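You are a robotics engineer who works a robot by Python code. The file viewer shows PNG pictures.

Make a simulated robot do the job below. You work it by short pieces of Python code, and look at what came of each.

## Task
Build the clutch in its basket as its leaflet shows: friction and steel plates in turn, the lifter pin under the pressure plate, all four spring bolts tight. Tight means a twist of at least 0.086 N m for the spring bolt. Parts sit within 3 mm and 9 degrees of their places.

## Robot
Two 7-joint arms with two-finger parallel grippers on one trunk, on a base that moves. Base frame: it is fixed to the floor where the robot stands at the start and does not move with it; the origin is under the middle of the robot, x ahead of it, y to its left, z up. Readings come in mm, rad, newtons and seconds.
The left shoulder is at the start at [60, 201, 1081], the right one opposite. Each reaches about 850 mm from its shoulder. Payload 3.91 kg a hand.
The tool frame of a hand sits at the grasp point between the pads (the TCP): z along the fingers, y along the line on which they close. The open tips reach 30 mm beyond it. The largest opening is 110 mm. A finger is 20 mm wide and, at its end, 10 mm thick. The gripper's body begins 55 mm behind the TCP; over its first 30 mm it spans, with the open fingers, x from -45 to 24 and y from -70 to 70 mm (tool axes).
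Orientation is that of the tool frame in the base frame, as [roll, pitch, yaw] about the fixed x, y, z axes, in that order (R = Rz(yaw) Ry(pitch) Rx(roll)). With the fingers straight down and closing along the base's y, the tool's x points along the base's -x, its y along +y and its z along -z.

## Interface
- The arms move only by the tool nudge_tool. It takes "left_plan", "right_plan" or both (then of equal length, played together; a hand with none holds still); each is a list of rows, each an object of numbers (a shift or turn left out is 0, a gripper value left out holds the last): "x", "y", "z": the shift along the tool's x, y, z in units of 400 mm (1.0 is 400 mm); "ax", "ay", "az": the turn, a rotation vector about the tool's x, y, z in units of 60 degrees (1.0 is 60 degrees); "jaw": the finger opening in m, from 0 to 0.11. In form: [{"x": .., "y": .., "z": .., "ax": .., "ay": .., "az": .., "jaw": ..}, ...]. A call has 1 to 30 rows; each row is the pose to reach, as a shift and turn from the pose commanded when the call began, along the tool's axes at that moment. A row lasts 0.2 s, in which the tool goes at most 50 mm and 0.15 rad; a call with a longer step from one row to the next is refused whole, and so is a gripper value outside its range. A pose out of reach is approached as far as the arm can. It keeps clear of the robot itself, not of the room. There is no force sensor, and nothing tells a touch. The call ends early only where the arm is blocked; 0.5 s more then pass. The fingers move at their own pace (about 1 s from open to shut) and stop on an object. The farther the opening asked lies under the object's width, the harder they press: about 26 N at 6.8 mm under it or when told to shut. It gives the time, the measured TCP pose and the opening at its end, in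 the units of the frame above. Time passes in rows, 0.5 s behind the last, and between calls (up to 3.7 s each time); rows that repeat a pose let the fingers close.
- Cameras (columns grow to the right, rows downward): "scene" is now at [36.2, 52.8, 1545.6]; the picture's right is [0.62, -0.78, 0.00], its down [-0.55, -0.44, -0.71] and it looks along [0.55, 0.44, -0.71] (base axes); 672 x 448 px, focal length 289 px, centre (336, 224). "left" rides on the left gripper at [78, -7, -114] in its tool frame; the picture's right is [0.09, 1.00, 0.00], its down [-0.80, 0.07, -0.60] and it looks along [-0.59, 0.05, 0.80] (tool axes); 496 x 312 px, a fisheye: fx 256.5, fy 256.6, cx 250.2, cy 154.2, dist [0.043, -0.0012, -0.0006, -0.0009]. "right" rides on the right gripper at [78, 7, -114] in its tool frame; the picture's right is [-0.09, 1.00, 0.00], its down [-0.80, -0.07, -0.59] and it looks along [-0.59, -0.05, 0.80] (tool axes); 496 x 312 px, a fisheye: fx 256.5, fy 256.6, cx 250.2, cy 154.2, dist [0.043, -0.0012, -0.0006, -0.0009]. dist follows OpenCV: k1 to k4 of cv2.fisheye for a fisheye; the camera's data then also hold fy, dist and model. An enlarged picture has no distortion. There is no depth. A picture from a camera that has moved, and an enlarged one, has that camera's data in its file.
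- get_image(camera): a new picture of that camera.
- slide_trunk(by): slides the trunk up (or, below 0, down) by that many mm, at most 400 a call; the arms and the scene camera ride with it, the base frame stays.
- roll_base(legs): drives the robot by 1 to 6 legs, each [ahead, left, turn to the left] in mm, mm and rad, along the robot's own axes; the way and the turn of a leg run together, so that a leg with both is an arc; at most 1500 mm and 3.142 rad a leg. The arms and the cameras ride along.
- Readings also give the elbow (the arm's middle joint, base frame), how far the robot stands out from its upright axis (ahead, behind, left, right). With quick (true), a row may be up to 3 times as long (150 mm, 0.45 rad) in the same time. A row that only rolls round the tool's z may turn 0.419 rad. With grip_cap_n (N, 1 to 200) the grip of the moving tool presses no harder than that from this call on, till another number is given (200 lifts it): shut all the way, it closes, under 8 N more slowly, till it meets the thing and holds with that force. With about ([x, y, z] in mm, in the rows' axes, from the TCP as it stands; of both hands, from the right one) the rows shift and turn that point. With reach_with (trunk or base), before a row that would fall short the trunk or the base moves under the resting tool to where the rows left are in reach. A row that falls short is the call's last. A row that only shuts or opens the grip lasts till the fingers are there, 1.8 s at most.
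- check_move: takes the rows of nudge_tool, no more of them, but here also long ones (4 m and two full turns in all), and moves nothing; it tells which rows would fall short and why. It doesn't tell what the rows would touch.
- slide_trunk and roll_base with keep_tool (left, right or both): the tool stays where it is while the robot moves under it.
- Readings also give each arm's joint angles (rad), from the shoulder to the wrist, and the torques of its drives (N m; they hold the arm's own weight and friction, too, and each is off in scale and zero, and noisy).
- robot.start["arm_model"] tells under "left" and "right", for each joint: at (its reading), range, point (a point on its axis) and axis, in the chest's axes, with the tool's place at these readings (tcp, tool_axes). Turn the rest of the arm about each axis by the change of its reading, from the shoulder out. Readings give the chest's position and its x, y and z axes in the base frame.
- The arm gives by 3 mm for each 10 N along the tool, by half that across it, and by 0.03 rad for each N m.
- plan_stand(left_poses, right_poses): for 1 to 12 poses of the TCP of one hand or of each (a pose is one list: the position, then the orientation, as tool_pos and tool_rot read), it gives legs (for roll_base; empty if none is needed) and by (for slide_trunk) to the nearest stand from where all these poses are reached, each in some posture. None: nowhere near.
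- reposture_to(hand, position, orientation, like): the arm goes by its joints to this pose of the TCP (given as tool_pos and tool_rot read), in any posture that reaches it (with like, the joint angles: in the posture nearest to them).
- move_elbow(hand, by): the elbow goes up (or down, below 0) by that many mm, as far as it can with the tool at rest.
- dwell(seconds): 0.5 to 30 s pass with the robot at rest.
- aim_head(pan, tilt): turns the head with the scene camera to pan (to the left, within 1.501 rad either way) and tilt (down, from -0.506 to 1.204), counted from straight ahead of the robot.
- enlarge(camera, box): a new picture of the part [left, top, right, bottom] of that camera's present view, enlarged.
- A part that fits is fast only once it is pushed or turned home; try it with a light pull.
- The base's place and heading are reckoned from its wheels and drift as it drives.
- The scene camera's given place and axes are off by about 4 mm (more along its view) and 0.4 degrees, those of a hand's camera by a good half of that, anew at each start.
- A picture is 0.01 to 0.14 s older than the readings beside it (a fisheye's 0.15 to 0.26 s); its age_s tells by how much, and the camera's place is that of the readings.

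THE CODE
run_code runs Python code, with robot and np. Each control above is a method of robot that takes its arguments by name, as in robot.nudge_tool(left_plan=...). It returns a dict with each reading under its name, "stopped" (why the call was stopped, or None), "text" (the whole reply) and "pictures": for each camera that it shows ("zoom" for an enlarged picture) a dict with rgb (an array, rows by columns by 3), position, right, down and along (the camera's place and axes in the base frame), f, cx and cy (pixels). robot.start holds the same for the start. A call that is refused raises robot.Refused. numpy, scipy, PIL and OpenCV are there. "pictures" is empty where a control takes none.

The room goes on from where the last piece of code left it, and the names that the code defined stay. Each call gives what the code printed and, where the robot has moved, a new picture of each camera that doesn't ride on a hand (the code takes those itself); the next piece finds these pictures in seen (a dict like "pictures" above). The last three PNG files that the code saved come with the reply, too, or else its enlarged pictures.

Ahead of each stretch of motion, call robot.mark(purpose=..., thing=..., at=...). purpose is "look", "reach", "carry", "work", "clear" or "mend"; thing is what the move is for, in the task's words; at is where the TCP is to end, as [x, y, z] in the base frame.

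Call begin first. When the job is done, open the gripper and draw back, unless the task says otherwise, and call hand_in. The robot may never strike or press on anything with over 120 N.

Request:
begin()

```text
The code runs in /workdir/runs/start0.
time_s: 0.0
left_tool_pos: [299.8, 398.9, 1115.1]
left_tool_rot: [-3.14, -0.002, -3.14]
left_grip_width: 109.9
left_joint angles: [0.323, -0.145, -0.072, 1.85, -0.344, 1.312, -0.326]
left_joint torques: [-1.95, -4.81, 2.55, -6.37, -0.03, 0.04, -0.08]
left_elbow: [12.5, 301.7, 1401.6]
right_tool_pos: [371.1, 66.5, 1083.9]
right_tool_rot: [-3.14, -0.002, -3.14]
right_grip_width: 110.0
right_joint angles: [-0.709, 0.599, 0.136, 1.578, -0.326, 1.253, 0.977]
right_joint torques: [-3.36, -11.7, 2.45, -5.31, -0.01, 0.0, 0.0]
right_elbow: [206.1, -182.0, 1387.8]
trunk travel left (down, up): [-525.0, 65.0]
robot x, y, heading: [3.6, -1.9, -0.0]
stands out: [423.0, 287.0, 470.0, 298.0]
chest position: [1.1, 1.9, 1079.5]
chest axes: [[1.0, 0.0, -0.0012], [0.0, 1.0, -0.001], [0.0012, 0.001, 1.0]]
head pan, tilt: [0.674, 0.784]
at 0 s; pictures: scene
```

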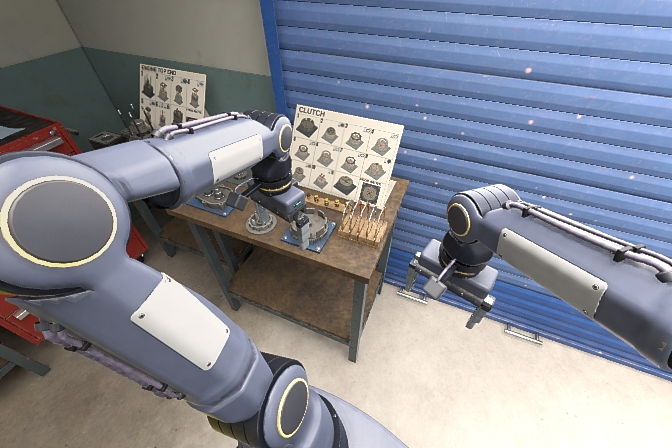

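```python
print(robot.start.keys())
print(robot.start['arm_model'])
from PIL import Image
def save(p,name,scale=1):
    im=Image.fromarray(p['rgb'])
    if scale!=1: im=im.resize((int(im.width*scale),int(im.height*scale)),Image.LANCZOS)
    im.save(name)
r=robot.enlarge(camera='scene',box=[285,95,415,210]); z1=r['pictures']['zoom']; print(r['text']); save(z1,'z1.png')
r=robot.enlarge(camera='scene',box=[270,170,405,260]); z2=r['pictures']['zoom']; save(z2,'z2.png')
r=robot.enlarge(camera='scene',box=[165,160,300,250]); z3=r['pictures']['zoom']; save(z3,'z3.png')
print({k:v for k,v in z1.items() if k!='rgb'}, z1['rgb'].shape)
```

```text
dict_keys(['stopped', 'text', 'time_s', 'left_tool_pos', 'left_tool_rot', 'left_grip_width', 'left_joint angles', 'left_joint torques', 'left_elbow', 'right_tool_pos', 'right_tool_rot', 'right_grip_width', 'right_joint angles', 'right_joint torques', 'right_elbow', 'trunk travel left (down, up)', 'robot x, y, heading', 'stands out', 'chest position', 'chest axes', 'head pan, tilt', 'pictures', 'arm_model'])
{'left': {'at': [0.32323, -0.14521, -0.07191, 1.8497, -0.34435, 1.31231, -0.32707], 'range': [[-2.25147, 2.25147], [-1.46608, 2.05949], [-2.56563, 2.56563], [0.03491, 2.6529], [-2.86234, 2.86234], [-2.00713, 2.00713], [-3.00197, 3.00197]], 'point': [[58.9, 145.3, -150.8], [58.7, 200.3, 0.5], [44.7, 230.3, 96.4], [12.0, 300.1, 320.0], [103.4, 331.2, 294.6], [297.7, 397.1, 240.7], [297.8, 397.2, 170.7]], 'axis': [[-0.0011, 0.342, 0.9397], [-0.3172, 0.8911, -0.3246], [0.1384, -0.2952, -0.9454], [-0.3838, 0.864, -0.3259], [-0.9158, -0.3109, 0.2543], [-0.3213, 0.947, 0.0006], [-0.0011, -0.001, 1.0]], 'slides': [False, False, False, False, False, False, False], 'tcp': [297.9, 397.3, 35.7], 'tool_axes': [[-1.0, 0.0, -0.0011], [0.0, 1.0, 0.001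], [0.0011, 0.001, -1.0]]}, 'right': {'at': [-0.70773, 0.59812, 0.13666, 1.57743, -0.3262, 1.2528, 0.97738], 'range': [[-2.25147, 2.25147], [-1.46608, 2.05949], [-2.56563, 2.56563], [0.03491, 2.6529], [-2.86234, 2.86234], [-2.00713, 2.00713], [-3.00197, 3.00197]], 'point': [[58.9, -147.1, -151.0], [58.7, -202.5, 0.1], [102.0, -196.4, 91.6], [203.0, -182.3, 305.1], [256.0, -103.6, 274.1], [368.7, 63.7, 208.2], [368.7, 63.8, 138.2]], 'axis': [[0.0011, 0.3438, -0.939], [-0.6505, 0.7135, 0.2605], [0.4268, 0.0597, 0.9024], [-0.73, 0.6117, 0.3048], [0.5309, 0.7884, -0.3106], [-0.8294, 0.5586, 0.0002], [0.001, 0.0019, -1.0]], 'slides': [False, False, False, False, False, False, False], 'tcp': [368.9, 64.1, 3.2], 'tool_axes': [[-1.0, -0.0006, -0.001], [-0.0006, 1.0, 0.0019], [0.001, 0.0019, -1.0]]}}
3.90 times; it has an f, cx and cy of its own
{'position': array([  36.2,   52.8, 1545.6]), 'right': array([ 0.6238, -0.7816,  0.    ]), 'down': array([-0.5524, -0.4409, -0.7074]), 'along': array([ 0.5529,  0.4413, -0.7068]), 'f': 1125.5, 'cx': 281.5, 'cy': 502.5, 'age_s': 0.019} (448, 672, 3)
at 0 s; pictures: z1.png, z2.png, z3.png
```

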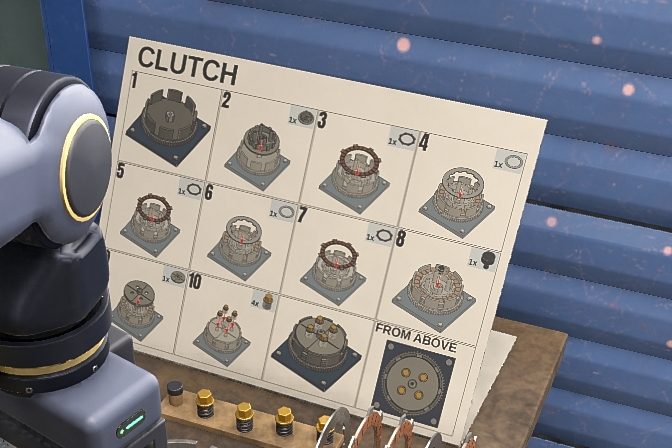

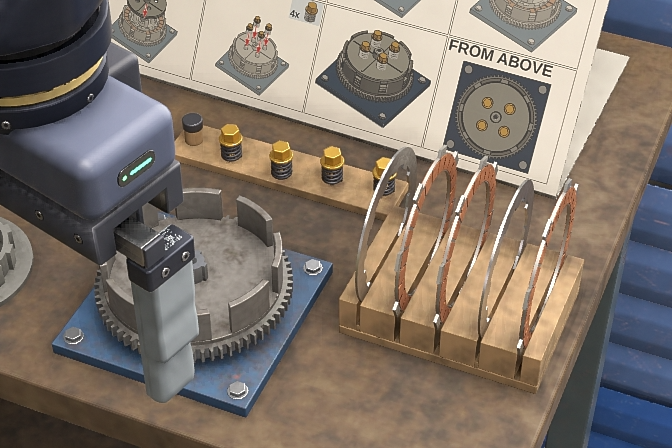

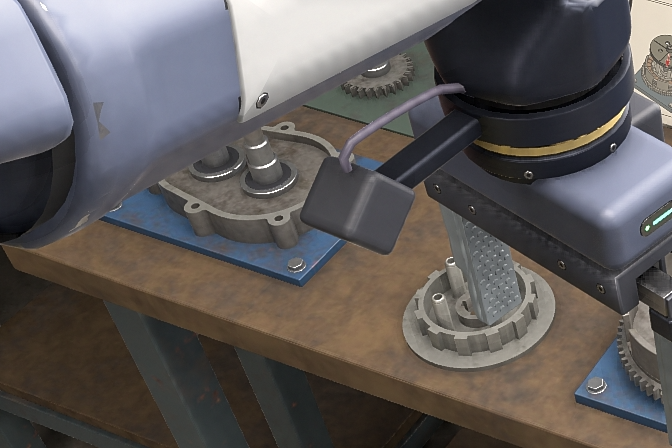

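```python
r=robot.enlarge(camera='scene',box=[290,108,350,160]); z=r['pictures']['zoom']; save(z,'z1.png',1.5)
r=robot.enlarge(camera='scene',box=[340,115,400,170]); z=r['pictures']['zoom']; save(z,'z2.png',1.5)
r=robot.enlarge(camera='scene',box=[290,150,395,210]); z=r['pictures']['zoom']; save(z,'z3.png',1.5)
```

```text
at 0 s; pictures: z1.png, z2.png, z3.png
```

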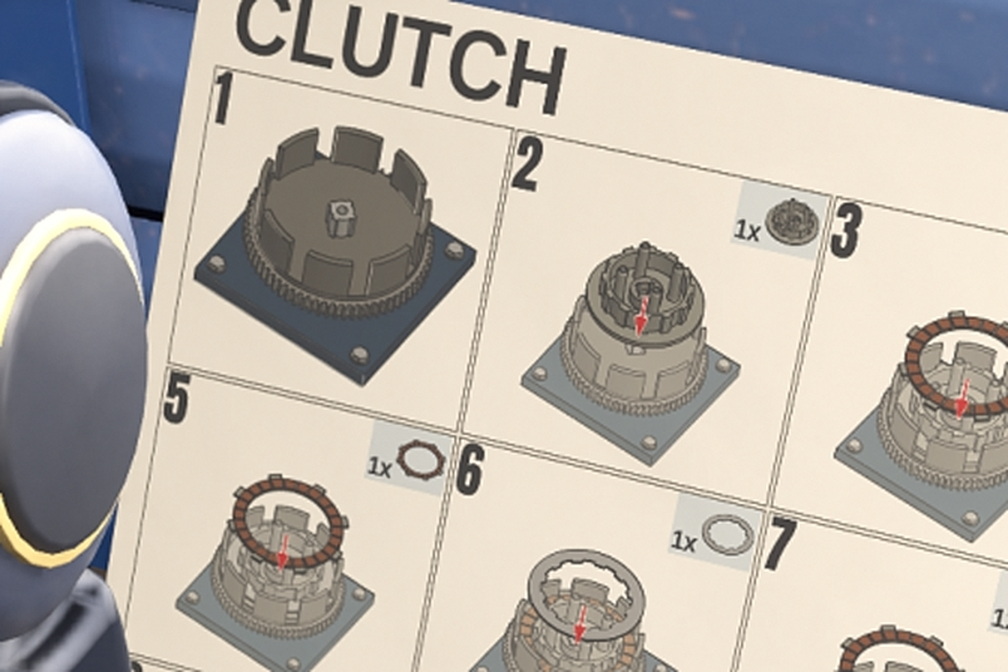

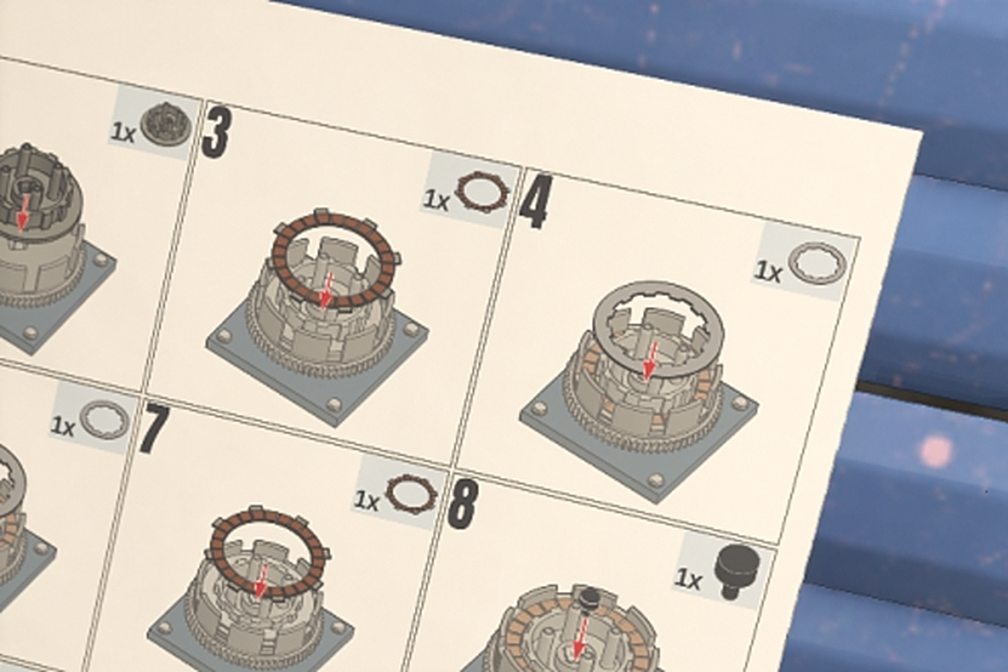

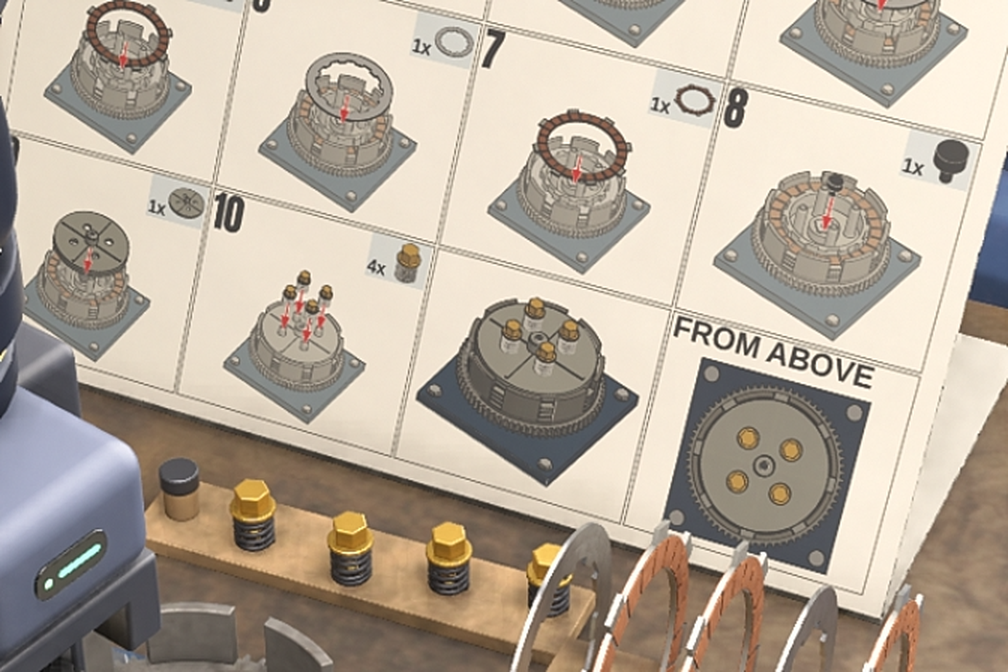

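```python
L0=robot.get_image(camera='left')['pictures']['left']; save(L0,'l.png',2)
R0=robot.get_image(camera='right')['pictures']['right']; save(R0,'r.png',2)
print({k:v for k,v in L0.items() if k!='rgb'})
print({k:v for k,v in R0.items() if k!='rgb'})
```

```text
{'position': array([ 220.6,  392.9, 1227.8]), 'right': array([-0.0871,  0.9962, -0.0014]), 'down': array([0.8025, 0.071 , 0.5925]), 'along': array([ 0.5903,  0.0504, -0.8057]), 'f': 256.5, 'cx': 250.2, 'cy': 154.2, 'fy': 256.6, 'dist': array([ 0.043 , -0.0012, -0.0006, -0.0009]), 'model': 'fisheye', 'age_s': 0.158}
{'position': array([ 294.3,   72.9, 1197. ]), 'right': array([ 8.530e-02,  9.964e-01, -6.000e-04]), 'down': array([ 0.8028, -0.0684,  0.5923]), 'along': array([ 0.5901, -0.051 , -0.8057]), 'f': 256.5, 'cx': 250.2, 'cy': 154.2, 'fy': 256.6, 'dist': array([ 0.043 , -0.0012, -0.0006, -0.0009]), 'model': 'fisheye', 'age_s': 0.171}
at 0 s; pictures: l.png, r.png
```

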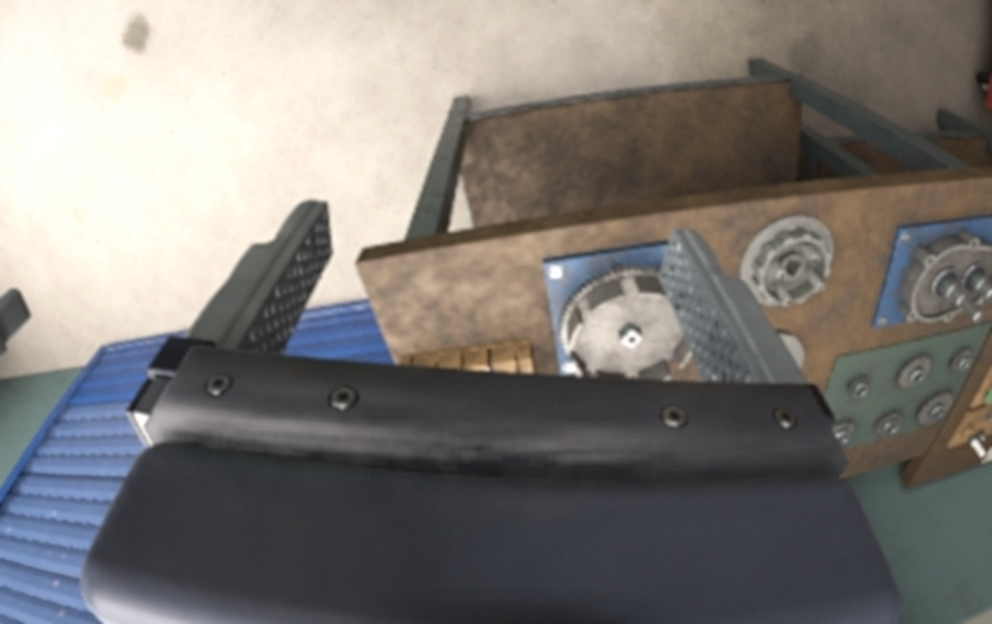

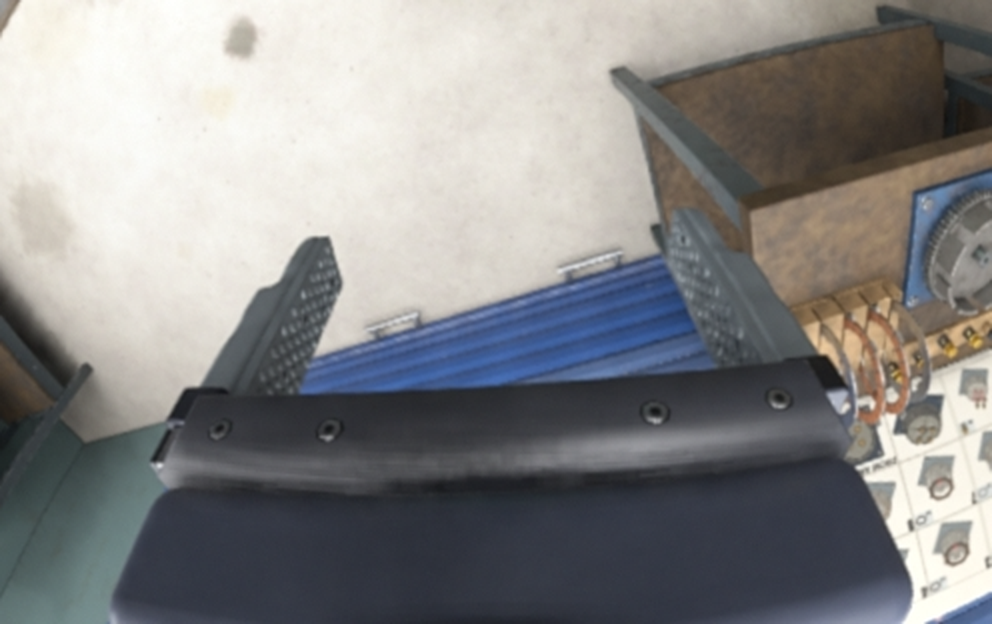

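```python
import cv2
from scipy.spatial.transform import Rotation as Rot
from scipy.optimize import least_squares
np.set_printoptions(precision=3,suppress=True,linewidth=150)
def camR(p): return np.array([p['right'],p['down'],p['along']],float)
def orth(M):
    u,s,vt=np.linalg.svd(M); return u@vt
def ray(p,uv):
    x=(uv[0]-p['cx'])/p['f']; y=(uv[1]-p['cy'])/p.get('fy',p['f'])
    if p.get('model')=='fisheye':
        td=np.hypot(x,y); k=p['dist']; t=td
        for _ in range(20):
            t=t-(t*(1+k[0]*t**2+k[1]*t**4+k[2]*t**6+k[3]*t**8)-td)/(1+3*k[0]*t**2+5*k[1]*t**4+7*k[2]*t**6+9*k[3]*t**8)
        d=np.array([np.sin(t)*x/max(td,1e-9),np.sin(t)*y/max(td,1e-9),np.cos(t)])
    else: d=np.array([x,y,1.])
    d=orth(camR(p)).T@d
    return np.array(p['position'],float),d/np.linalg.norm(d)
def proj(p,X):
    X=np.atleast_2d(X).astype(float); c=(X-p['position'])@orth(camR(p)).T
    if p.get('model')=='fisheye':
        r=np.hypot(c[:,0],c[:,1]); t=np.arctan2(r,c[:,2]); k=p['dist']
        td=t*(1+k[0]*t**2+k[1]*t**4+k[2]*t**6+k[3]*t**8)
        x=td*c[:,0]/np.maximum(r,1e-9); y=td*c[:,1]/np.maximum(r,1e-9)
    else: x=c[:,0]/c[:,2]; y=c[:,1]/c[:,2]
    return np.stack([x*p['f']+p['cx'],y*p.get('fy',p['f'])+p['cy']],1)
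def onz(p,uv,z):
    o,d=ray(p,uv); return o+d*(z-o[2])/d[2]
def tri(*obs):
    A=np.zeros((3,3)); b=np.zeros(3); rs=[]
    for p,uv in obs:
        o,d=ray(p,uv); M=np.eye(3)-np.outer(d,d); A+=M; b+=M@o; rs.append((o,M))
    X=np.linalg.solve(A,b)
    return X,[round(float(np.linalg.norm(M@(X-o))),2) for o,M in rs]
def zoom(cam,box,name=None,scale=1):
    z=robot.enlarge(camera=cam,box=[float(b) for b in box])['pictures']['zoom']
    if name: save(z,name,scale)
    return z
zl1=zoom('left',[255,95,375,200],'z1.png')
zl2=zoom('left',[350,90,470,195],'z2.png')
zs1=zoom('scene',[235,190,345,263],'z3.png')
print(zl1['rgb'].shape,{k:v for k,v in zl1.items() if k!='rgb'})
```

```text
(496, 496, 3) {'position': array([ 220.6,  392.9, 1227.8]), 'right': array([-0.087,  0.996, -0.001]), 'down': array([0.802, 0.071, 0.593]), 'along': array([ 0.59 ,  0.05 , -0.806]), 'f': 965.5, 'cx': -18.1, 'cy': 276.0, 'age_s': 0.158}
at 0 s; pictures: z1.png, z2.png, z3.png
```

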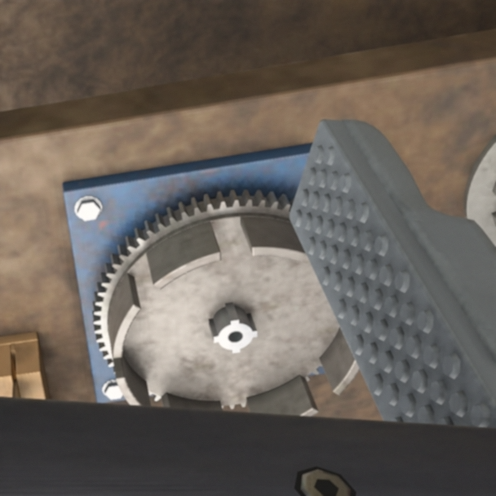

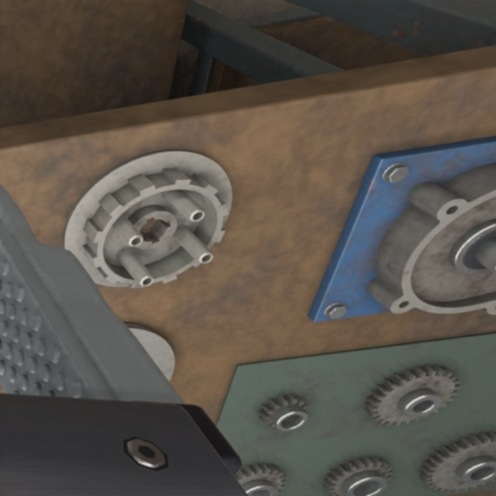

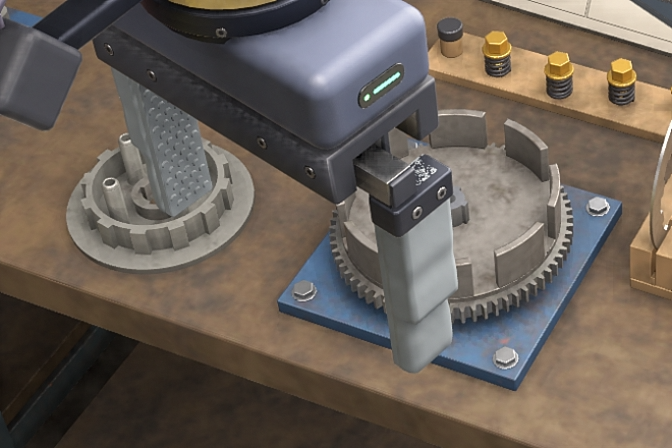

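```python
A,e=tri((zs1,(506,356)),(zl1,(88,209)));print(A,e)
B,e=tri((zs1,(598,205)),(zl1,(112,389)));print(B,e)
print(tri((zs1,(110,185)),(zl2,(197,216))))
print(tri((zs1,(125,139)),(zl2,(206,258))))
print(tri((zs1,(516,381)),(zl1,(64,191))))
S0=robot.start['pictures']['scene']
zb=A[2]
print('bolt NL',onz(zs1,(304,290),zb))
# table corner
print(tri((S0,(368,277)),(L0,(179.5,130))))
```

```text
[455.405 461.612 853.99 ] [2.6, 2.6]
[569.614 493.28  851.627] [4.22, 4.22]
(array([364.862, 631.936, 944.408]), [0.06, 0.06])
(array([374.972, 626.983, 968.706]), [1.6, 1.6])
(array([449.671, 450.044, 848.654]), [2.31, 2.31])
bolt NL [426.102 576.229 853.99 ]
(array([471.136, 284.038, 836.186]), [5.59, 5.59])
at 0 s; pictures: none, as the robot has not moved
```

```python
zr1=zoom('right',[380,70,496,215],'z1.png',1.6)
zs2=zoom('scene',[320,170,420,290],'z2.png',1.3)
zs3=zoom('scene',[330,190,400,250],'z3.png',1.5)
```

```text
at 0 s; pictures: z1.png, z2.png, z3.png
```

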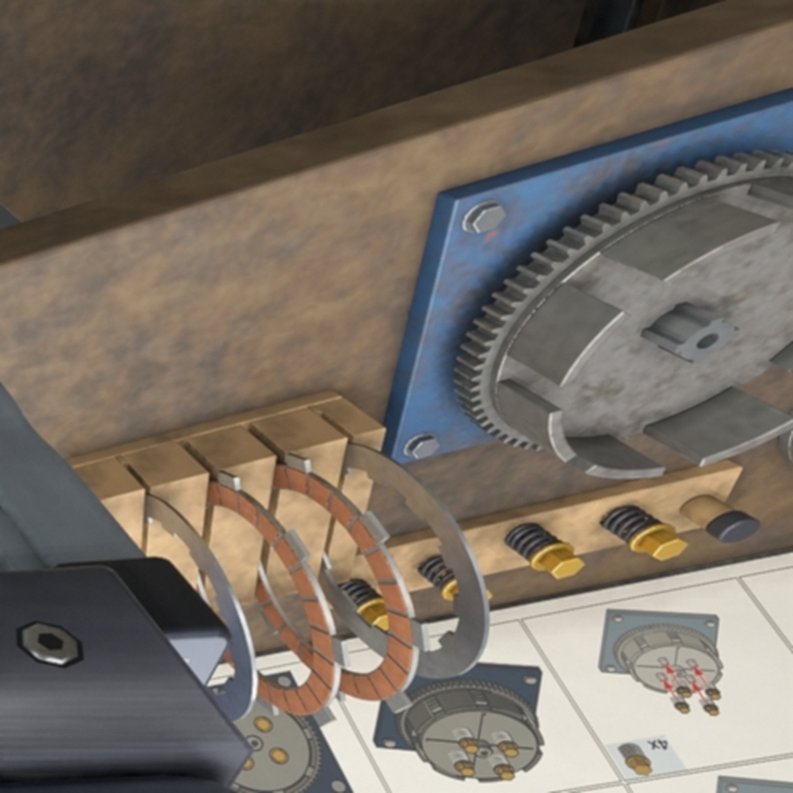

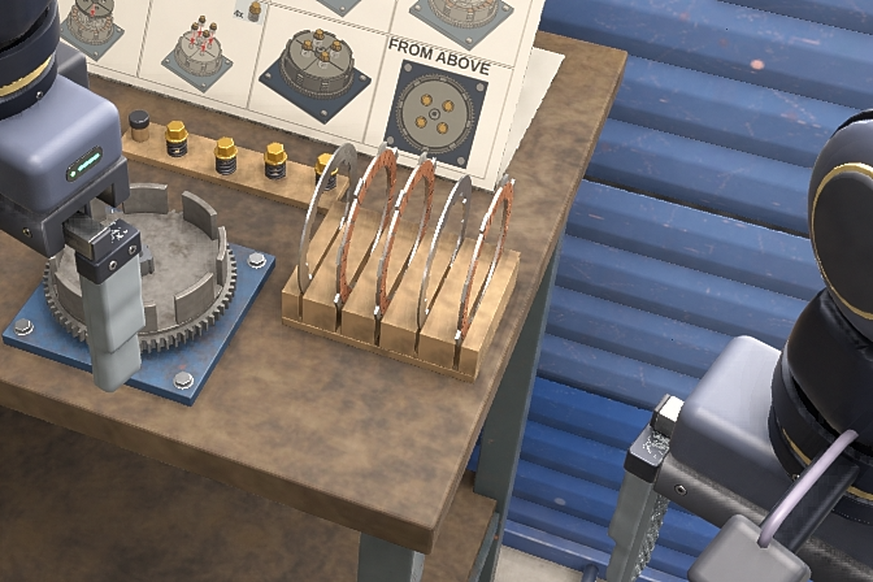

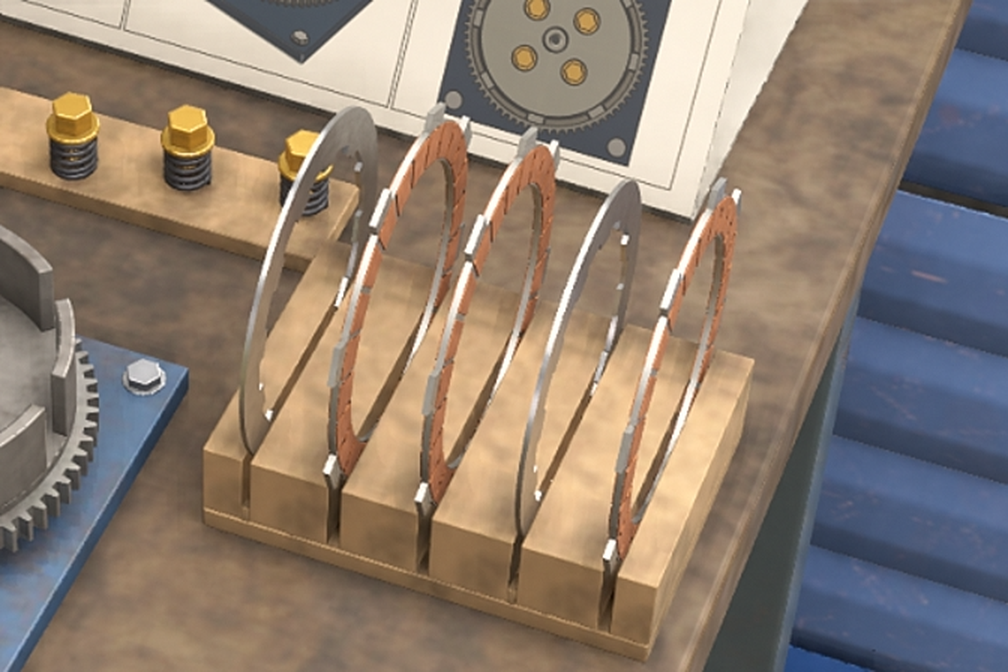

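```python
s=1.6
A,e=tri((zs1,(506,356)),(zl1,(88,209)),(zr1,(487/s,217/s)));print(A,e)
B,e=tri((zs1,(598,205)),(zl1,(112,389)),(zr1,(423/s,447/s)));print(B,e)
print('shaft',tri((zl1,(235,336)),(zr1,(707/s,341/s))))
print('pin',tri((zs1,(450,25)),(zr1,(737/s,527/s))))
print('b1',tri((zs1,(495,36)),(zr1,(670/s,548/s))))
print('b2',tri((zs1,(558,57)),(zr1,(566/s,568/s))))
print('corner',tri((zs2,(433/1.3,531/1.3)),(L0,(179.5,130)),(R0,(375,104))))
print('plate corner top',tri((zs1,(516,381)),(zl1,(64,191)),(zr1,(455/s,199/s))))
print(np.degrees(np.arctan2(*(B-A)[[1,0]])))
zt=840
for n,uv in dict(nr=(433/1.3,531/1.3),fr=(628/1.3,52/1.3),near=(0,380/1.3)).items(): print(n,onz(zs2,uv,zt))
print('near left',onz(S0,(167,212),zt))
print('hub',onz(zl2,(148,219),zt+3))
```

```text
[471.329 469.428 830.129] [6.19, 4.9, 3.65]
[589.752 501.945 829.513] [7.08, 5.61, 3.83]
shaft (array([515.67 , 543.112, 864.644]), [2.83, 2.83])
pin (array([661.672, 689.504, 827.074]), [0.18, 0.18])
b1 (array([667.326, 655.049, 832.689]), [0.51, 0.51])
b2 (array([678.719, 612.136, 830.89 ]), [1.02, 1.02])
corner (array([484.392, 279.339, 812.186]), [5.88, 4.47, 3.98])
plate corner top (array([464.312, 456.719, 826.083]), [5.99, 4.59, 3.61])
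15.354082413359887
nr [470.596 276.333 840.   ]
fr [968.831 415.479 840.   ]
near [391.182 564.517 840.   ]
near left [ 255.915 1007.759  840.   ]
hub [421.473 687.15  843.   ]
at 0 s; pictures: none, as the robot has not moved
```

```python
th=np.radians(15.5); U=np.array([np.cos(th),np.sin(th),0]); V=np.array([-np.sin(th),np.cos(th),0]); Z=np.array([0,0,1.])
def onplane(p,uv,P0,n):
    o,d=ray(p,uv); return o+d*((P0-o)@n)/(d@n)
def uvz(X): return np.array([X@U,X@V,X[2]])
def fitcirc(P):
    P=np.array(P); A=np.c_[2*P,np.ones(len(P))]; b=(P**2).sum(1); s=np.linalg.lstsq(A,b,rcond=None)[0]
    r=np.sqrt(s[2]+s[0]**2+s[1]**2); return s[:2],r,np.linalg.norm(P-s[:2],axis=1)-r
# rack corners
for n,uv in dict(nl=(204,520),nr=(648,660)).items(): print(n,uvz(onz(zs3,np.array(uv)/1.5,818)))
print('slot1',uvz(onz(zs3,np.array((245,512))/1.5,823)), 'slot5',uvz(onz(zs3,np.array((604,627))/1.5,823)))
print('rack top corner',uvz(tri((zs3,(204/1.5,447/1.5)),(zr1,(384/1.6,430/1.6)))[0]))
pts=np.array([(350,445),(420,483),(470,550),(490,620),(470,668),(430,680)])/1.6
for v0 in (270,280,290):
    P=[uvz(onplane(zr1,p,V*v0,V))[[0,2]] for p in pts]; print(v0,fitcirc(P))
zoom('scene',[340,195,392,240],'z1.png',1.6)
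zoom('right',[400,140,470,210],'z2.png',2)
zoom('scene',[356,178,386,212],'z3.png',1.6);
```

```text
nl [666.598 296.359 818.   ]
nr [666.325 155.221 818.   ]
slot1 [670.274 284.431 823.   ] slot5 [669.13 170.08 823.  ]
rack top corner [687.422 304.697 827.78 ]
270 (array([711.188, 882.832]), np.float64(54.28241425585293), array([ 0.005, -0.18 ,  0.135,  0.473, -0.847,  0.404]))
280 (array([725.847, 871.547]), np.float64(56.23221646167835), array([ 0.006, -0.187,  0.14 ,  0.489, -0.878,  0.419]))
290 (array([740.506, 860.263]), np.float64(58.182018667473855), array([ 0.006, -0.193,  0.145,  0.506, -0.908,  0.433]))
at 0 s; pictures: z1.png, z2.png, z3.png
```

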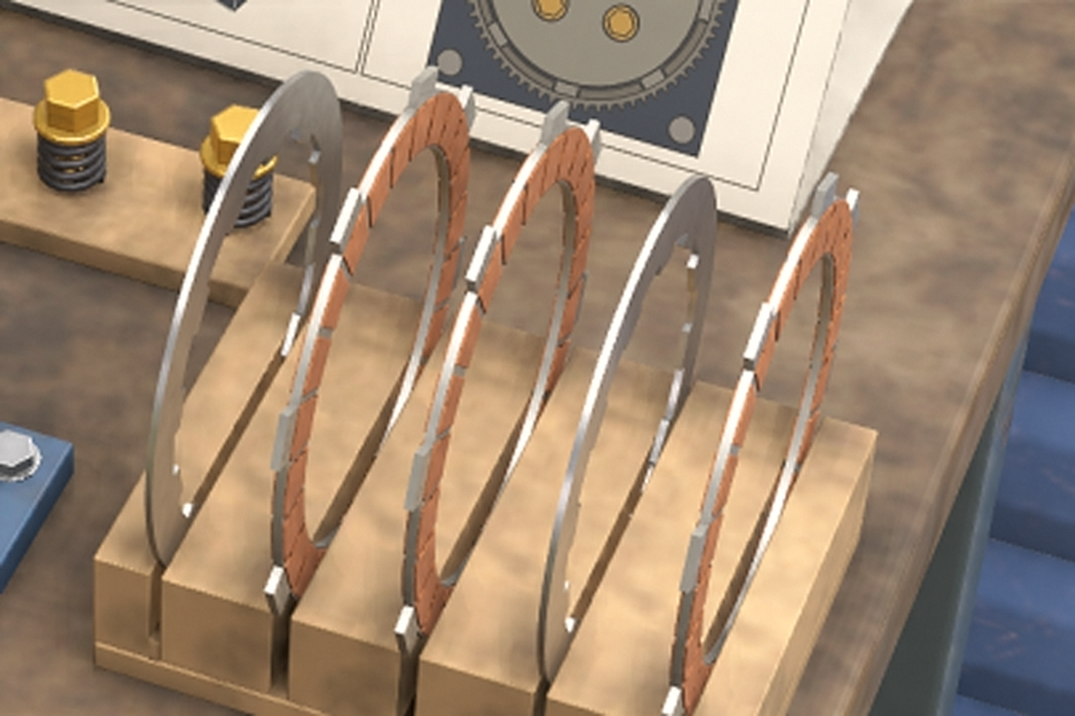

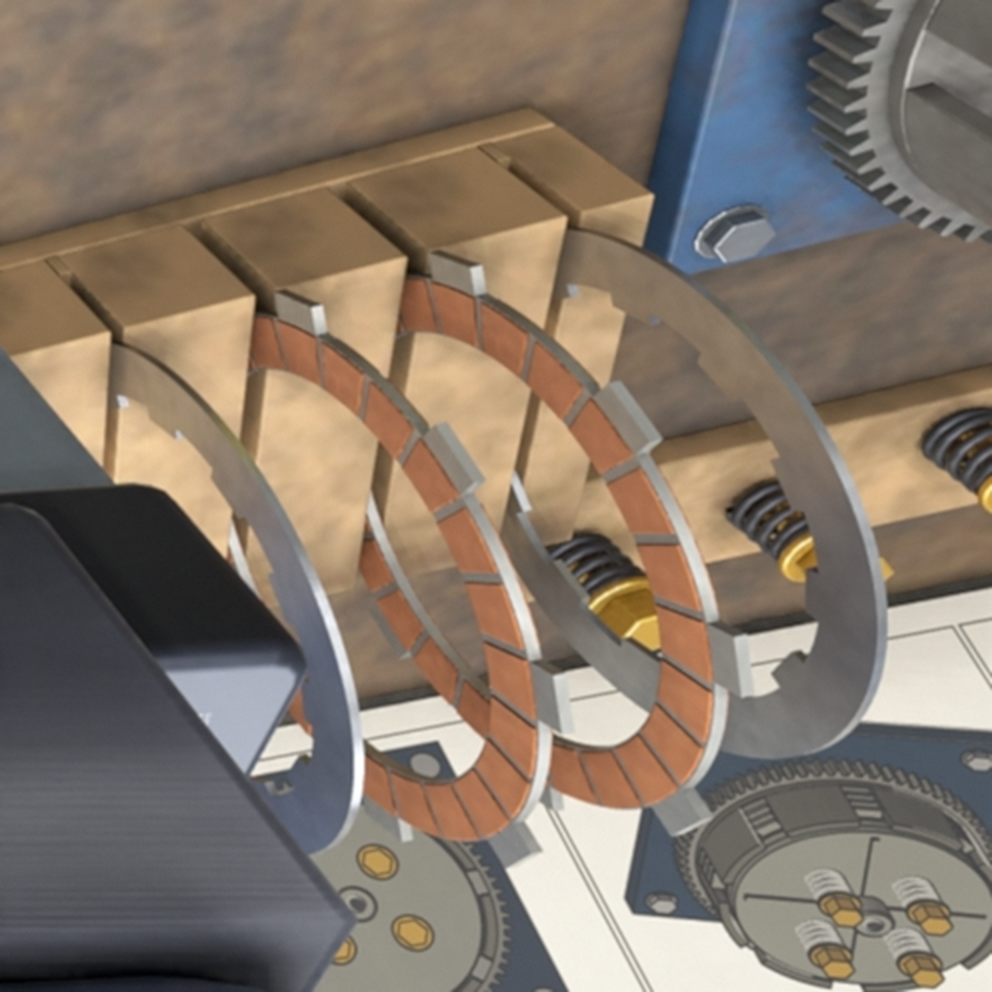

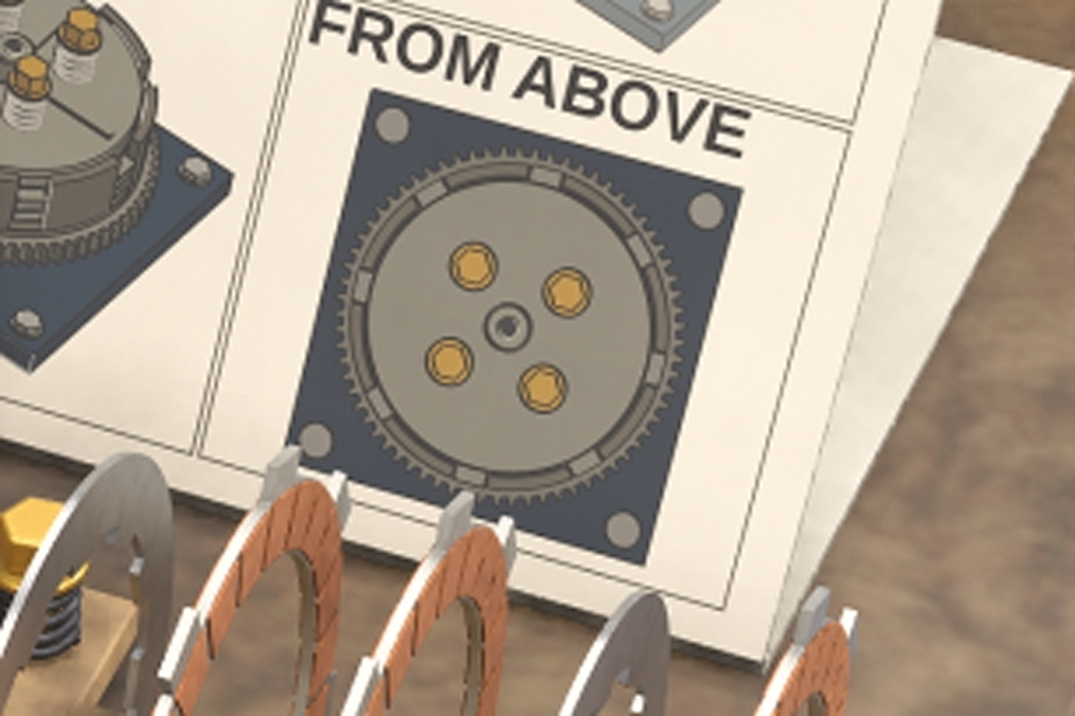

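```python
AM=robot.start['arm_model']
def fk(hand,q,full=False):
    m=AM[hand]; R=np.eye(3); t=np.zeros(3); pts=[]
    for i in range(7):
        a=np.array(m['axis'][i]); a/=np.linalg.norm(a); p=np.array(m['point'][i])
        pts.append(R@p+t)
        Ri=Rot.from_rotvec(a*(q[i]-m['at'][i])).as_matrix()
        t=t+R@(p-Ri@p); R=R@Ri
    P=R@np.array(m['tcp'])+t; Rt=R@orth(np.array(m['tool_axes']).T)
    return (P,Rt,pts) if full else (P,Rt)
def ik(hand,P,R,q0,w=0.5):
    rg=np.array(AM[hand]['range']); mid=rg.mean(1); half=(rg[:,1]-rg[:,0])/2
    def f(q):
        p,r=fk(hand,q); return np.r_[p-P,200*Rot.from_matrix(r@R.T).as_rotvec(),w*((q-mid)/half)**3*3,w*(q-q0)]
    s=least_squares(f,np.clip(q0,rg[:,0]+1e-3,rg[:,1]-1e-3),bounds=(rg[:,0],rg[:,1]),max_nfev=60)
    q=s.x; return q,np.linalg.norm(s.fun[:6]),np.min(np.minimum(q-rg[:,0],rg[:,1]-q))
Rdown=np.diag([-1.,1,-1])
def Rx(a): return Rot.from_euler('x',a,degrees=True).as_matrix()
def Ry(a): return Rot.from_euler('y',a,degrees=True).as_matrix()
def Rz(a): return Rot.from_euler('z',a,degrees=True).as_matrix()
poses={'right':[('F5',(725,144,929),Rx(90)@Rdown),('F2',(725,229,929),Rx(90)@Rdown),('F2up',(725,229,975),Rx(90)@Rdown),('put',(642,436,897),Rdown),('bolt',(795,300,880),Rdown)],
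 'left':[('S1',(725,310,929),Rx(-90)@Rdown),('S1up',(725,310,975),Rx(-90)@Rdown),('put',(642,336,897),Rdown),('hub',(605,563,860),Rdown),('pp',(730,570,860),Rdown),('bolt',(795,420,880),Rdown),('screw',(642,386,905),Rdown)]}
for (ur,vr,zc) in [(190,370,1080),(150,370,1080),(190,370,1000),(190,420,1080),(190,320,1080)]:
    print('stand',ur,vr,zc)
    for h in poses:
        for n,P,R in poses[h]:
            q,e,m=ik(h,np.array(P)-[ur,vr,zc],R,np.array(AM[h]['at']))
            print('  ',h,n,q.round(2),round(e,1),round(m,2),'elbow',(fk(h,q,True)[2][3]+[ur,vr,zc]).round())
```

```text
stand 190 370 1080
   right F5 [ 0.89  1.3   0.79  1.13  0.33  1.44 -0.51] 0.0 0.56 elbow [ 454. -101. 1079.]
   right F2 [ 0.74  1.25  0.65  1.29  0.52  1.26 -0.64] 0.0 0.75 elbow [ 486.  -71. 1106.]
   right F2up [ 0.73  1.15  0.68  1.35  0.57  1.25 -0.59] 0.0 0.75 elbow [ 478.  -73. 1139.]
   right put [-0.56  1.01  0.03  1.5  -0.42  0.88  0.89] 0.0 1.05 elbow [ 491.  250. 1301.]
   right bolt [-0.22  1.14  0.01  1.05 -0.4   1.07  0.44] 0.0 0.92 elbow [ 548.  182. 1236.]
   left S1 [ 0.35  1.34  0.56  1.37  0.87  0.93 -0.84] 0.0 0.72 elbow [ 558.  702. 1114.]
   left S1up [ 0.33  1.23  0.57  1.43  0.91  0.92 -0.79] 0.0 0.83 elbow [ 551.  704. 1151.]
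   left put [-0.6   0.96 -0.11  1.58 -0.29  0.81  0.75] 0.0 1.07 elbow [ 477.  490. 1317.]
   left hub [-0.19  0.7  -0.23  1.98 -0.42  0.51  0.38] 0.0 0.67 elbow [ 463.  620. 1337.]
   left pp [-0.06  0.9  -0.12  1.47 -0.36  0.8   0.25] 0.0 1.15 elbow [ 514.  626. 1283.]
   left bolt [-0.3   1.17 -0.09  1.02 -0.29  1.06  0.42] 0.0 0.89 elbow [ 546.  530. 1237.]
   left screw [-0.52  0.86 -0.11  1.68 -0.33  0.79  0.69] 0.0 0.98 elbow [ 472.  526. 1331.]
stand 150 370 1080
   right F5 [ 0.78  1.37  0.79  0.91  0.33  1.53 -0.44] 0.0 0.48 elbow [ 444.  -75. 1063.]
   right F2 [ 0.68  1.34  0.72  1.09  0.45  1.32 -0.53] 0.0 0.69 elbow [ 464.  -54. 1081.]
   right F2up [ 0.65  1.22  0.66  1.15  0.55  1.32 -0.51] 0.0 0.68 elbow [ 462.  -52. 1124.]
   right put [-0.52  1.08  0.03  1.34 -0.4   0.96  0.81] 0.0 0.98 elbow [ 466.  251. 1282.]
   right bolt [-0.21  1.27  0.    0.78 -0.37  1.2   0.37] 0.0 0.75 elbow [ 524.  196. 1199.]
   left S1 [ 0.3   1.4   0.56  1.18  0.81  1.   -0.72] 0.0 0.66 elbow [ 527.  682. 1102.]
   left S1up [ 0.28  1.3   0.57  1.24  0.84  0.99 -0.67] 0.0 0.76 elbow [ 521.  687. 1136.]
   left put [-0.54  1.02 -0.1   1.42 -0.29  0.89  0.69] 0.0 1.04 elbow [ 455.  491. 1298.]
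   left hub [-0.14  0.76 -0.18  1.83 -0.4   0.6   0.35] 0.0 0.82 elbow [ 439.  623. 1322.]
   left pp [-0.05  0.99 -0.1   1.28 -0.34  0.9   0.21] 0.0 1.07 elbow [ 491.  621. 1259.]
   left bolt [-0.27  1.29 -0.08  0.75 -0.28  1.2   0.36] 0.0 0.71 elbow [ 522.  521. 1197.]
   left screw [-0.47  0.93 -0.1   1.52 -0.32  0.86  0.63] 0.0 1.13 elbow [ 450.  525. 1313.]
stand 190 370 1000
   right F5 [ 0.87  1.12  0.8   1.22  0.45  1.44 -0.44] 0.0 0.57 elbow [ 445. -101. 1060.]
   right F2 [ 0.75  1.09  0.74  1.38  0.56  1.24 -0.52] 0.0 0.77 elbow [ 469.  -77. 1076.]
   right F2up [ 0.72  0.99  0.74  1.4   0.62  1.26 -0.47] 0.0 0.75 elbow [ 461.  -72. 1110.]
   right put [-0.6   0.88  0.04  1.45 -0.36  1.06  0.85] 0.0 0.95 elbow [ 462.  231. 1254.]
   right bolt [-0.28  1.03 -0.01  1.01 -0.35  1.22  0.42] 0.0 0.79 elbow [ 527.  182. 1192.]
   left S1 [ 0.32  1.17  0.61  1.46  0.91  0.9  -0.73] 0.0 0.89 elbow [ 543.  709. 1092.]
   left S1up [ 0.3   1.07  0.63  1.48  0.93  0.9  -0.65] 0.0 0.99 elbow [ 531.  709. 1123.]
   left put [-0.61  0.81 -0.05  1.53 -0.3   1.01  0.76] 0.0 0.99 elbow [ 450.  518. 1267.]
   left hub [-0.14  0.49 -0.07  1.96 -0.46  0.77  0.42] 0.0 0.69 elbow [ 406.  652. 1288.]
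   left pp [-0.1   0.76 -0.09  1.46 -0.35  0.98  0.24] 0.0 1.03 elbow [ 479.  632. 1240.]
   left bolt [-0.34  1.05 -0.09  0.98 -0.27  1.22  0.4 ] 0.0 0.79 elbow [ 525.  535. 1192.]
   left screw [-0.52  0.71 -0.04  1.62 -0.33  1.    0.7 ] 0.0 1.01 elbow [ 440.  554. 1278.]
stand 190 420 1080
   right F5 [ 0.92  1.32  0.82  0.99  0.29  1.59 -0.47] 0.0 0.42 elbow [ 446.  -56. 1070.]
   right F2 [ 0.85  1.29  0.78  1.2   0.36  1.35 -0.53] 0.0 0.66 elbow [ 463.  -44. 1083.]
   right F2up [ 0.82  1.17  0.74  1.26  0.46  1.36 -0.52] 0.0 0.65 elbow [ 460.  -42. 1126.]
   right put [-0.48  0.93  0.02  1.61 -0.44  0.83  0.84] 0.0 1.04 elbow [ 488.  266. 1314.]
   right bolt [-0.14  1.08  0.01  1.11 -0.42  1.04  0.37] 0.0 0.97 elbow [ 544.  202. 1243.]
   left S1 [ 0.24  1.38  0.54  1.33  0.96  0.88 -0.88] 0.0 0.68 elbow [ 572.  715. 1113.]
   left S1up [ 0.21  1.27  0.54  1.39  1.01  0.87 -0.83] 0.0 0.79 elbow [ 565.  716. 1151.]
   left put [-0.67  1.04 -0.09  1.45 -0.27  0.87  0.81] 0.0 1.02 elbow [ 477.  509. 1303.]
   left hub [-0.32  0.76 -0.24  1.97 -0.38  0.52  0.48] 0.0 0.69 elbow [ 469.  635. 1336.]
   left pp [-0.16  0.95 -0.12  1.46 -0.35  0.8   0.35] 0.0 1.11 elbow [ 519.  646. 1282.]
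   left bolt [-0.37  1.24 -0.08  0.92 -0.28  1.11  0.48] 0.0 0.82 elbow [ 547.  549. 1223.]
   left screw [-0.6   0.94 -0.1   1.58 -0.29  0.83  0.75] 0.0 1.08 elbow [ 474.  544. 1320.]
stand 190 320 1080
   right F5 [ 0.81  1.27  0.72  1.23  0.43  1.33 -0.57] 0.0 0.68 elbow [ 471. -137. 1094.]
   right F2 [ 0.66  1.27  0.64  1.35  0.58  1.15 -0.68] 0.0 0.79 elbow [ 503. -103. 1108.]
   right F2up [ 0.67  1.18  0.71  1.4   0.58  1.13 -0.6 ] 0.0 0.88 elbow [ 493. -110. 1135.]
   right put [-0.64  1.1   0.04  1.36 -0.39  0.94  0.93] 0.0 0.96 elbow [ 491.  234. 1285.]
   right bolt [-0.3   1.21  0.01  0.96 -0.39  1.11  0.51] 0.0 0.85 elbow [ 551.  165. 1224.]
   left S1 [ 0.44  1.3   0.56  1.39  0.8   1.   -0.8 ] 0.0 0.76 elbow [ 543.  683. 1118.]
   left S1up [ 0.43  1.19  0.58  1.45  0.83  0.99 -0.75] 0.0 0.87 elbow [ 534.  686. 1153.]
   left put [-0.52  0.88 -0.12  1.68 -0.32  0.76  0.69] 0.0 0.98 elbow [ 475.  473. 1327.]
   left hub [-0.04  0.66 -0.21  1.97 -0.45  0.52  0.27] 0.0 0.68 elbow [ 455.  604. 1335.]
   left pp [ 0.04  0.87 -0.11  1.46 -0.37  0.8   0.15] 0.0 1.18 elbow [ 508.  603. 1281.]
   left bolt [-0.22  1.11 -0.09  1.09 -0.31  1.03  0.35] 0.0 0.95 elbow [ 543.  511. 1246.]
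   left screw [-0.42  0.79 -0.12  1.75 -0.36  0.75  0.61] 0.0 0.9 elbow [ 468.  509. 1338.]
at 0 s; pictures: none, as the robot has not moved
```

```python
for n,uv in dict(leg_nr=(353,361),leg_nl=(236,309),chest=(140,250),chest2=(55,340),otherleg=(40,372)).items(): print(n,uvz(onz(S0,uv,0)))
print('chest top',uvz(onz(S0,(62,125),950)))
zoom('scene',[0,90,330,400],'z1.png',1.4);
tgt=180*U+370*V-np.array([3.6,-1.9,0]); print(tgt)
```

```text
leg_nr [590.995 177.464   0.   ]
leg_nl [595.76 910.04   0.  ]
chest [ 703.169 1799.722    0.   ]
chest2 [  61.708 1696.045    0.   ]
otherleg [ -72.766 1599.418    0.   ]
chest top [ 692.204 1637.886  950.   ]
[ 70.975 406.546   0.   ]
at 0 s; pictures: z1.png
```

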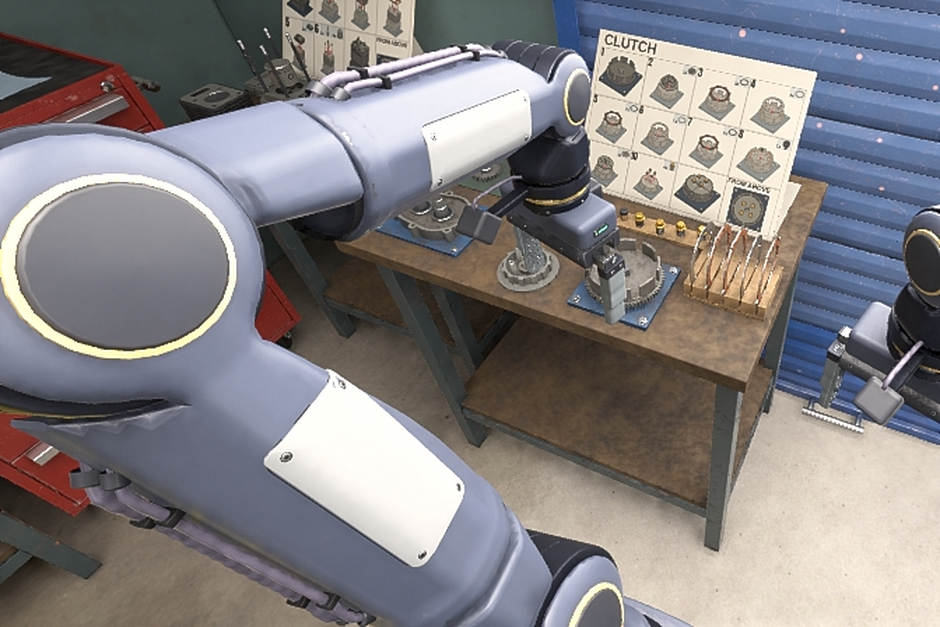

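```python
leg=Rz(-7.75)@tgt*1.003
robot.mark(purpose='reach',thing='clutch hub',at=[433,704,950])
r=robot.roll_base(legs=[[float(leg[0]),float(leg[1]),float(th)]]); print(r['text'])
r=robot.aim_head(pan=0.0,tilt=0.95); print(r['text'])
```

```text
time_s: 2.9
left_tool_pos: [241.0, 882.3, 1115.5]
left_tool_rot: [-3.14, -0.004, -2.853]
left_grip_width: 109.9
left_joint angles: [0.323, -0.145, -0.073, 1.85, -0.344, 1.314, -0.328]
left_joint torques: [-1.37, -4.53, 2.6, -6.64, -0.04, 0.07, -0.09]
left_elbow: [-4.3, 706.6, 1400.8]
right_tool_pos: [405.2, 584.5, 1082.6]
right_tool_rot: [-3.138, -0.003, -2.851]
right_grip_width: 110.0
right_joint angles: [-0.709, 0.6, 0.136, 1.574, -0.326, 1.255, 0.977]
right_joint torques: [-3.67, -11.6, 2.32, -5.32, -0.02, 0.06, -0.01]
right_elbow: [316.8, 299.9, 1387.3]
trunk travel left (down, up): [-525.0, 65.0]
robot x, y, heading: [66.6, 415.0, 0.283]
stands out: [424.0, 287.0, 470.0, 297.0]
chest position: [68.9, 416.9, 1081.1]
chest axes: [[0.9587, 0.2845, -0.0013], [-0.2845, 0.9587, -0.0012], [0.0009, 0.0015, 1.0]]
head pan, tilt: [0.674, 0.784]
time_s: 4.4
left_tool_pos: [241.6, 883.0, 1115.7]
left_tool_rot: [-3.141, -0.001, -2.853]
left_grip_width: 109.9
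left_joint angles: [0.323, -0.145, -0.072, 1.85, -0.344, 1.314, -0.328]
left_joint torques: [-1.9, -4.81, 2.44, -6.14, -0.02, 0.06, -0.08]
left_elbow: [-6.1, 710.6, 1399.7]
right_tool_pos: [404.7, 583.2, 1083.1]
right_tool_rot: [-3.138, -0.001, -2.851]
right_grip_width: 110.0
right_joint angles: [-0.709, 0.599, 0.136, 1.576, -0.326, 1.255, 0.977]
right_joint torques: [-3.45, -11.59, 2.4, -5.35, -0.01, 0.0, -0.01]
right_elbow: [314.9, 300.1, 1386.5]
trunk travel left (down, up): [-525.0, 65.0]
robot x, y, heading: [66.6, 414.9, 0.283]
stands out: [424.0, 287.0, 469.0, 298.0]
chest position: [68.8, 416.5, 1081.1]
chest axes: [[0.9587, 0.2844, -0.0012], [-0.2844, 0.9587, -0.001], [0.0008, 0.0013, 1.0]]
head pan, tilt: [-0.002, 0.949]
at 4 s; pictures: scene
```

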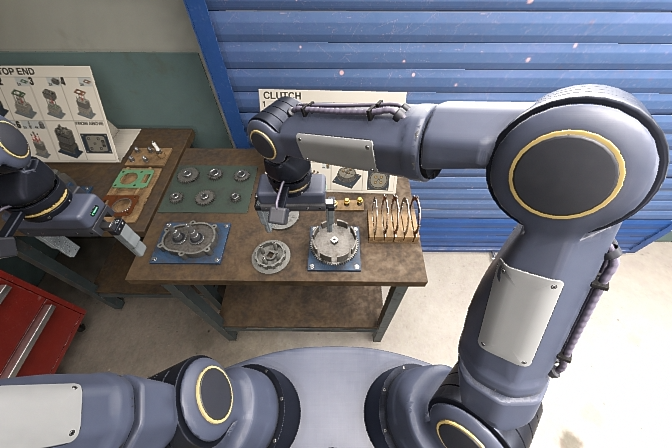

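```python
S1=seen['scene']
sb=zoom('scene',[300,215,370,275],'z1.png',1.6)
sh=zoom('scene',[245,235,297,279],'z2.png',1.6)
R1=robot.get_image(camera='right')['pictures']['right']; save(R1,'z3.png',2)
print({k:v for k,v in sb.items() if k!='rgb'})
```

```text
{'position': array([ 110.4,  428.3, 1532.7]), 'right': array([ 0.283, -0.959,  0.001]), 'down': array([-0.78 , -0.231, -0.581]), 'along': array([ 0.557,  0.164, -0.814]), 'f': 2157.3, 'cx': 343.5, 'cy': 67.2, 'age_s': 0.016}
at 4 s; pictures: z1.png, z2.png, z3.png
```

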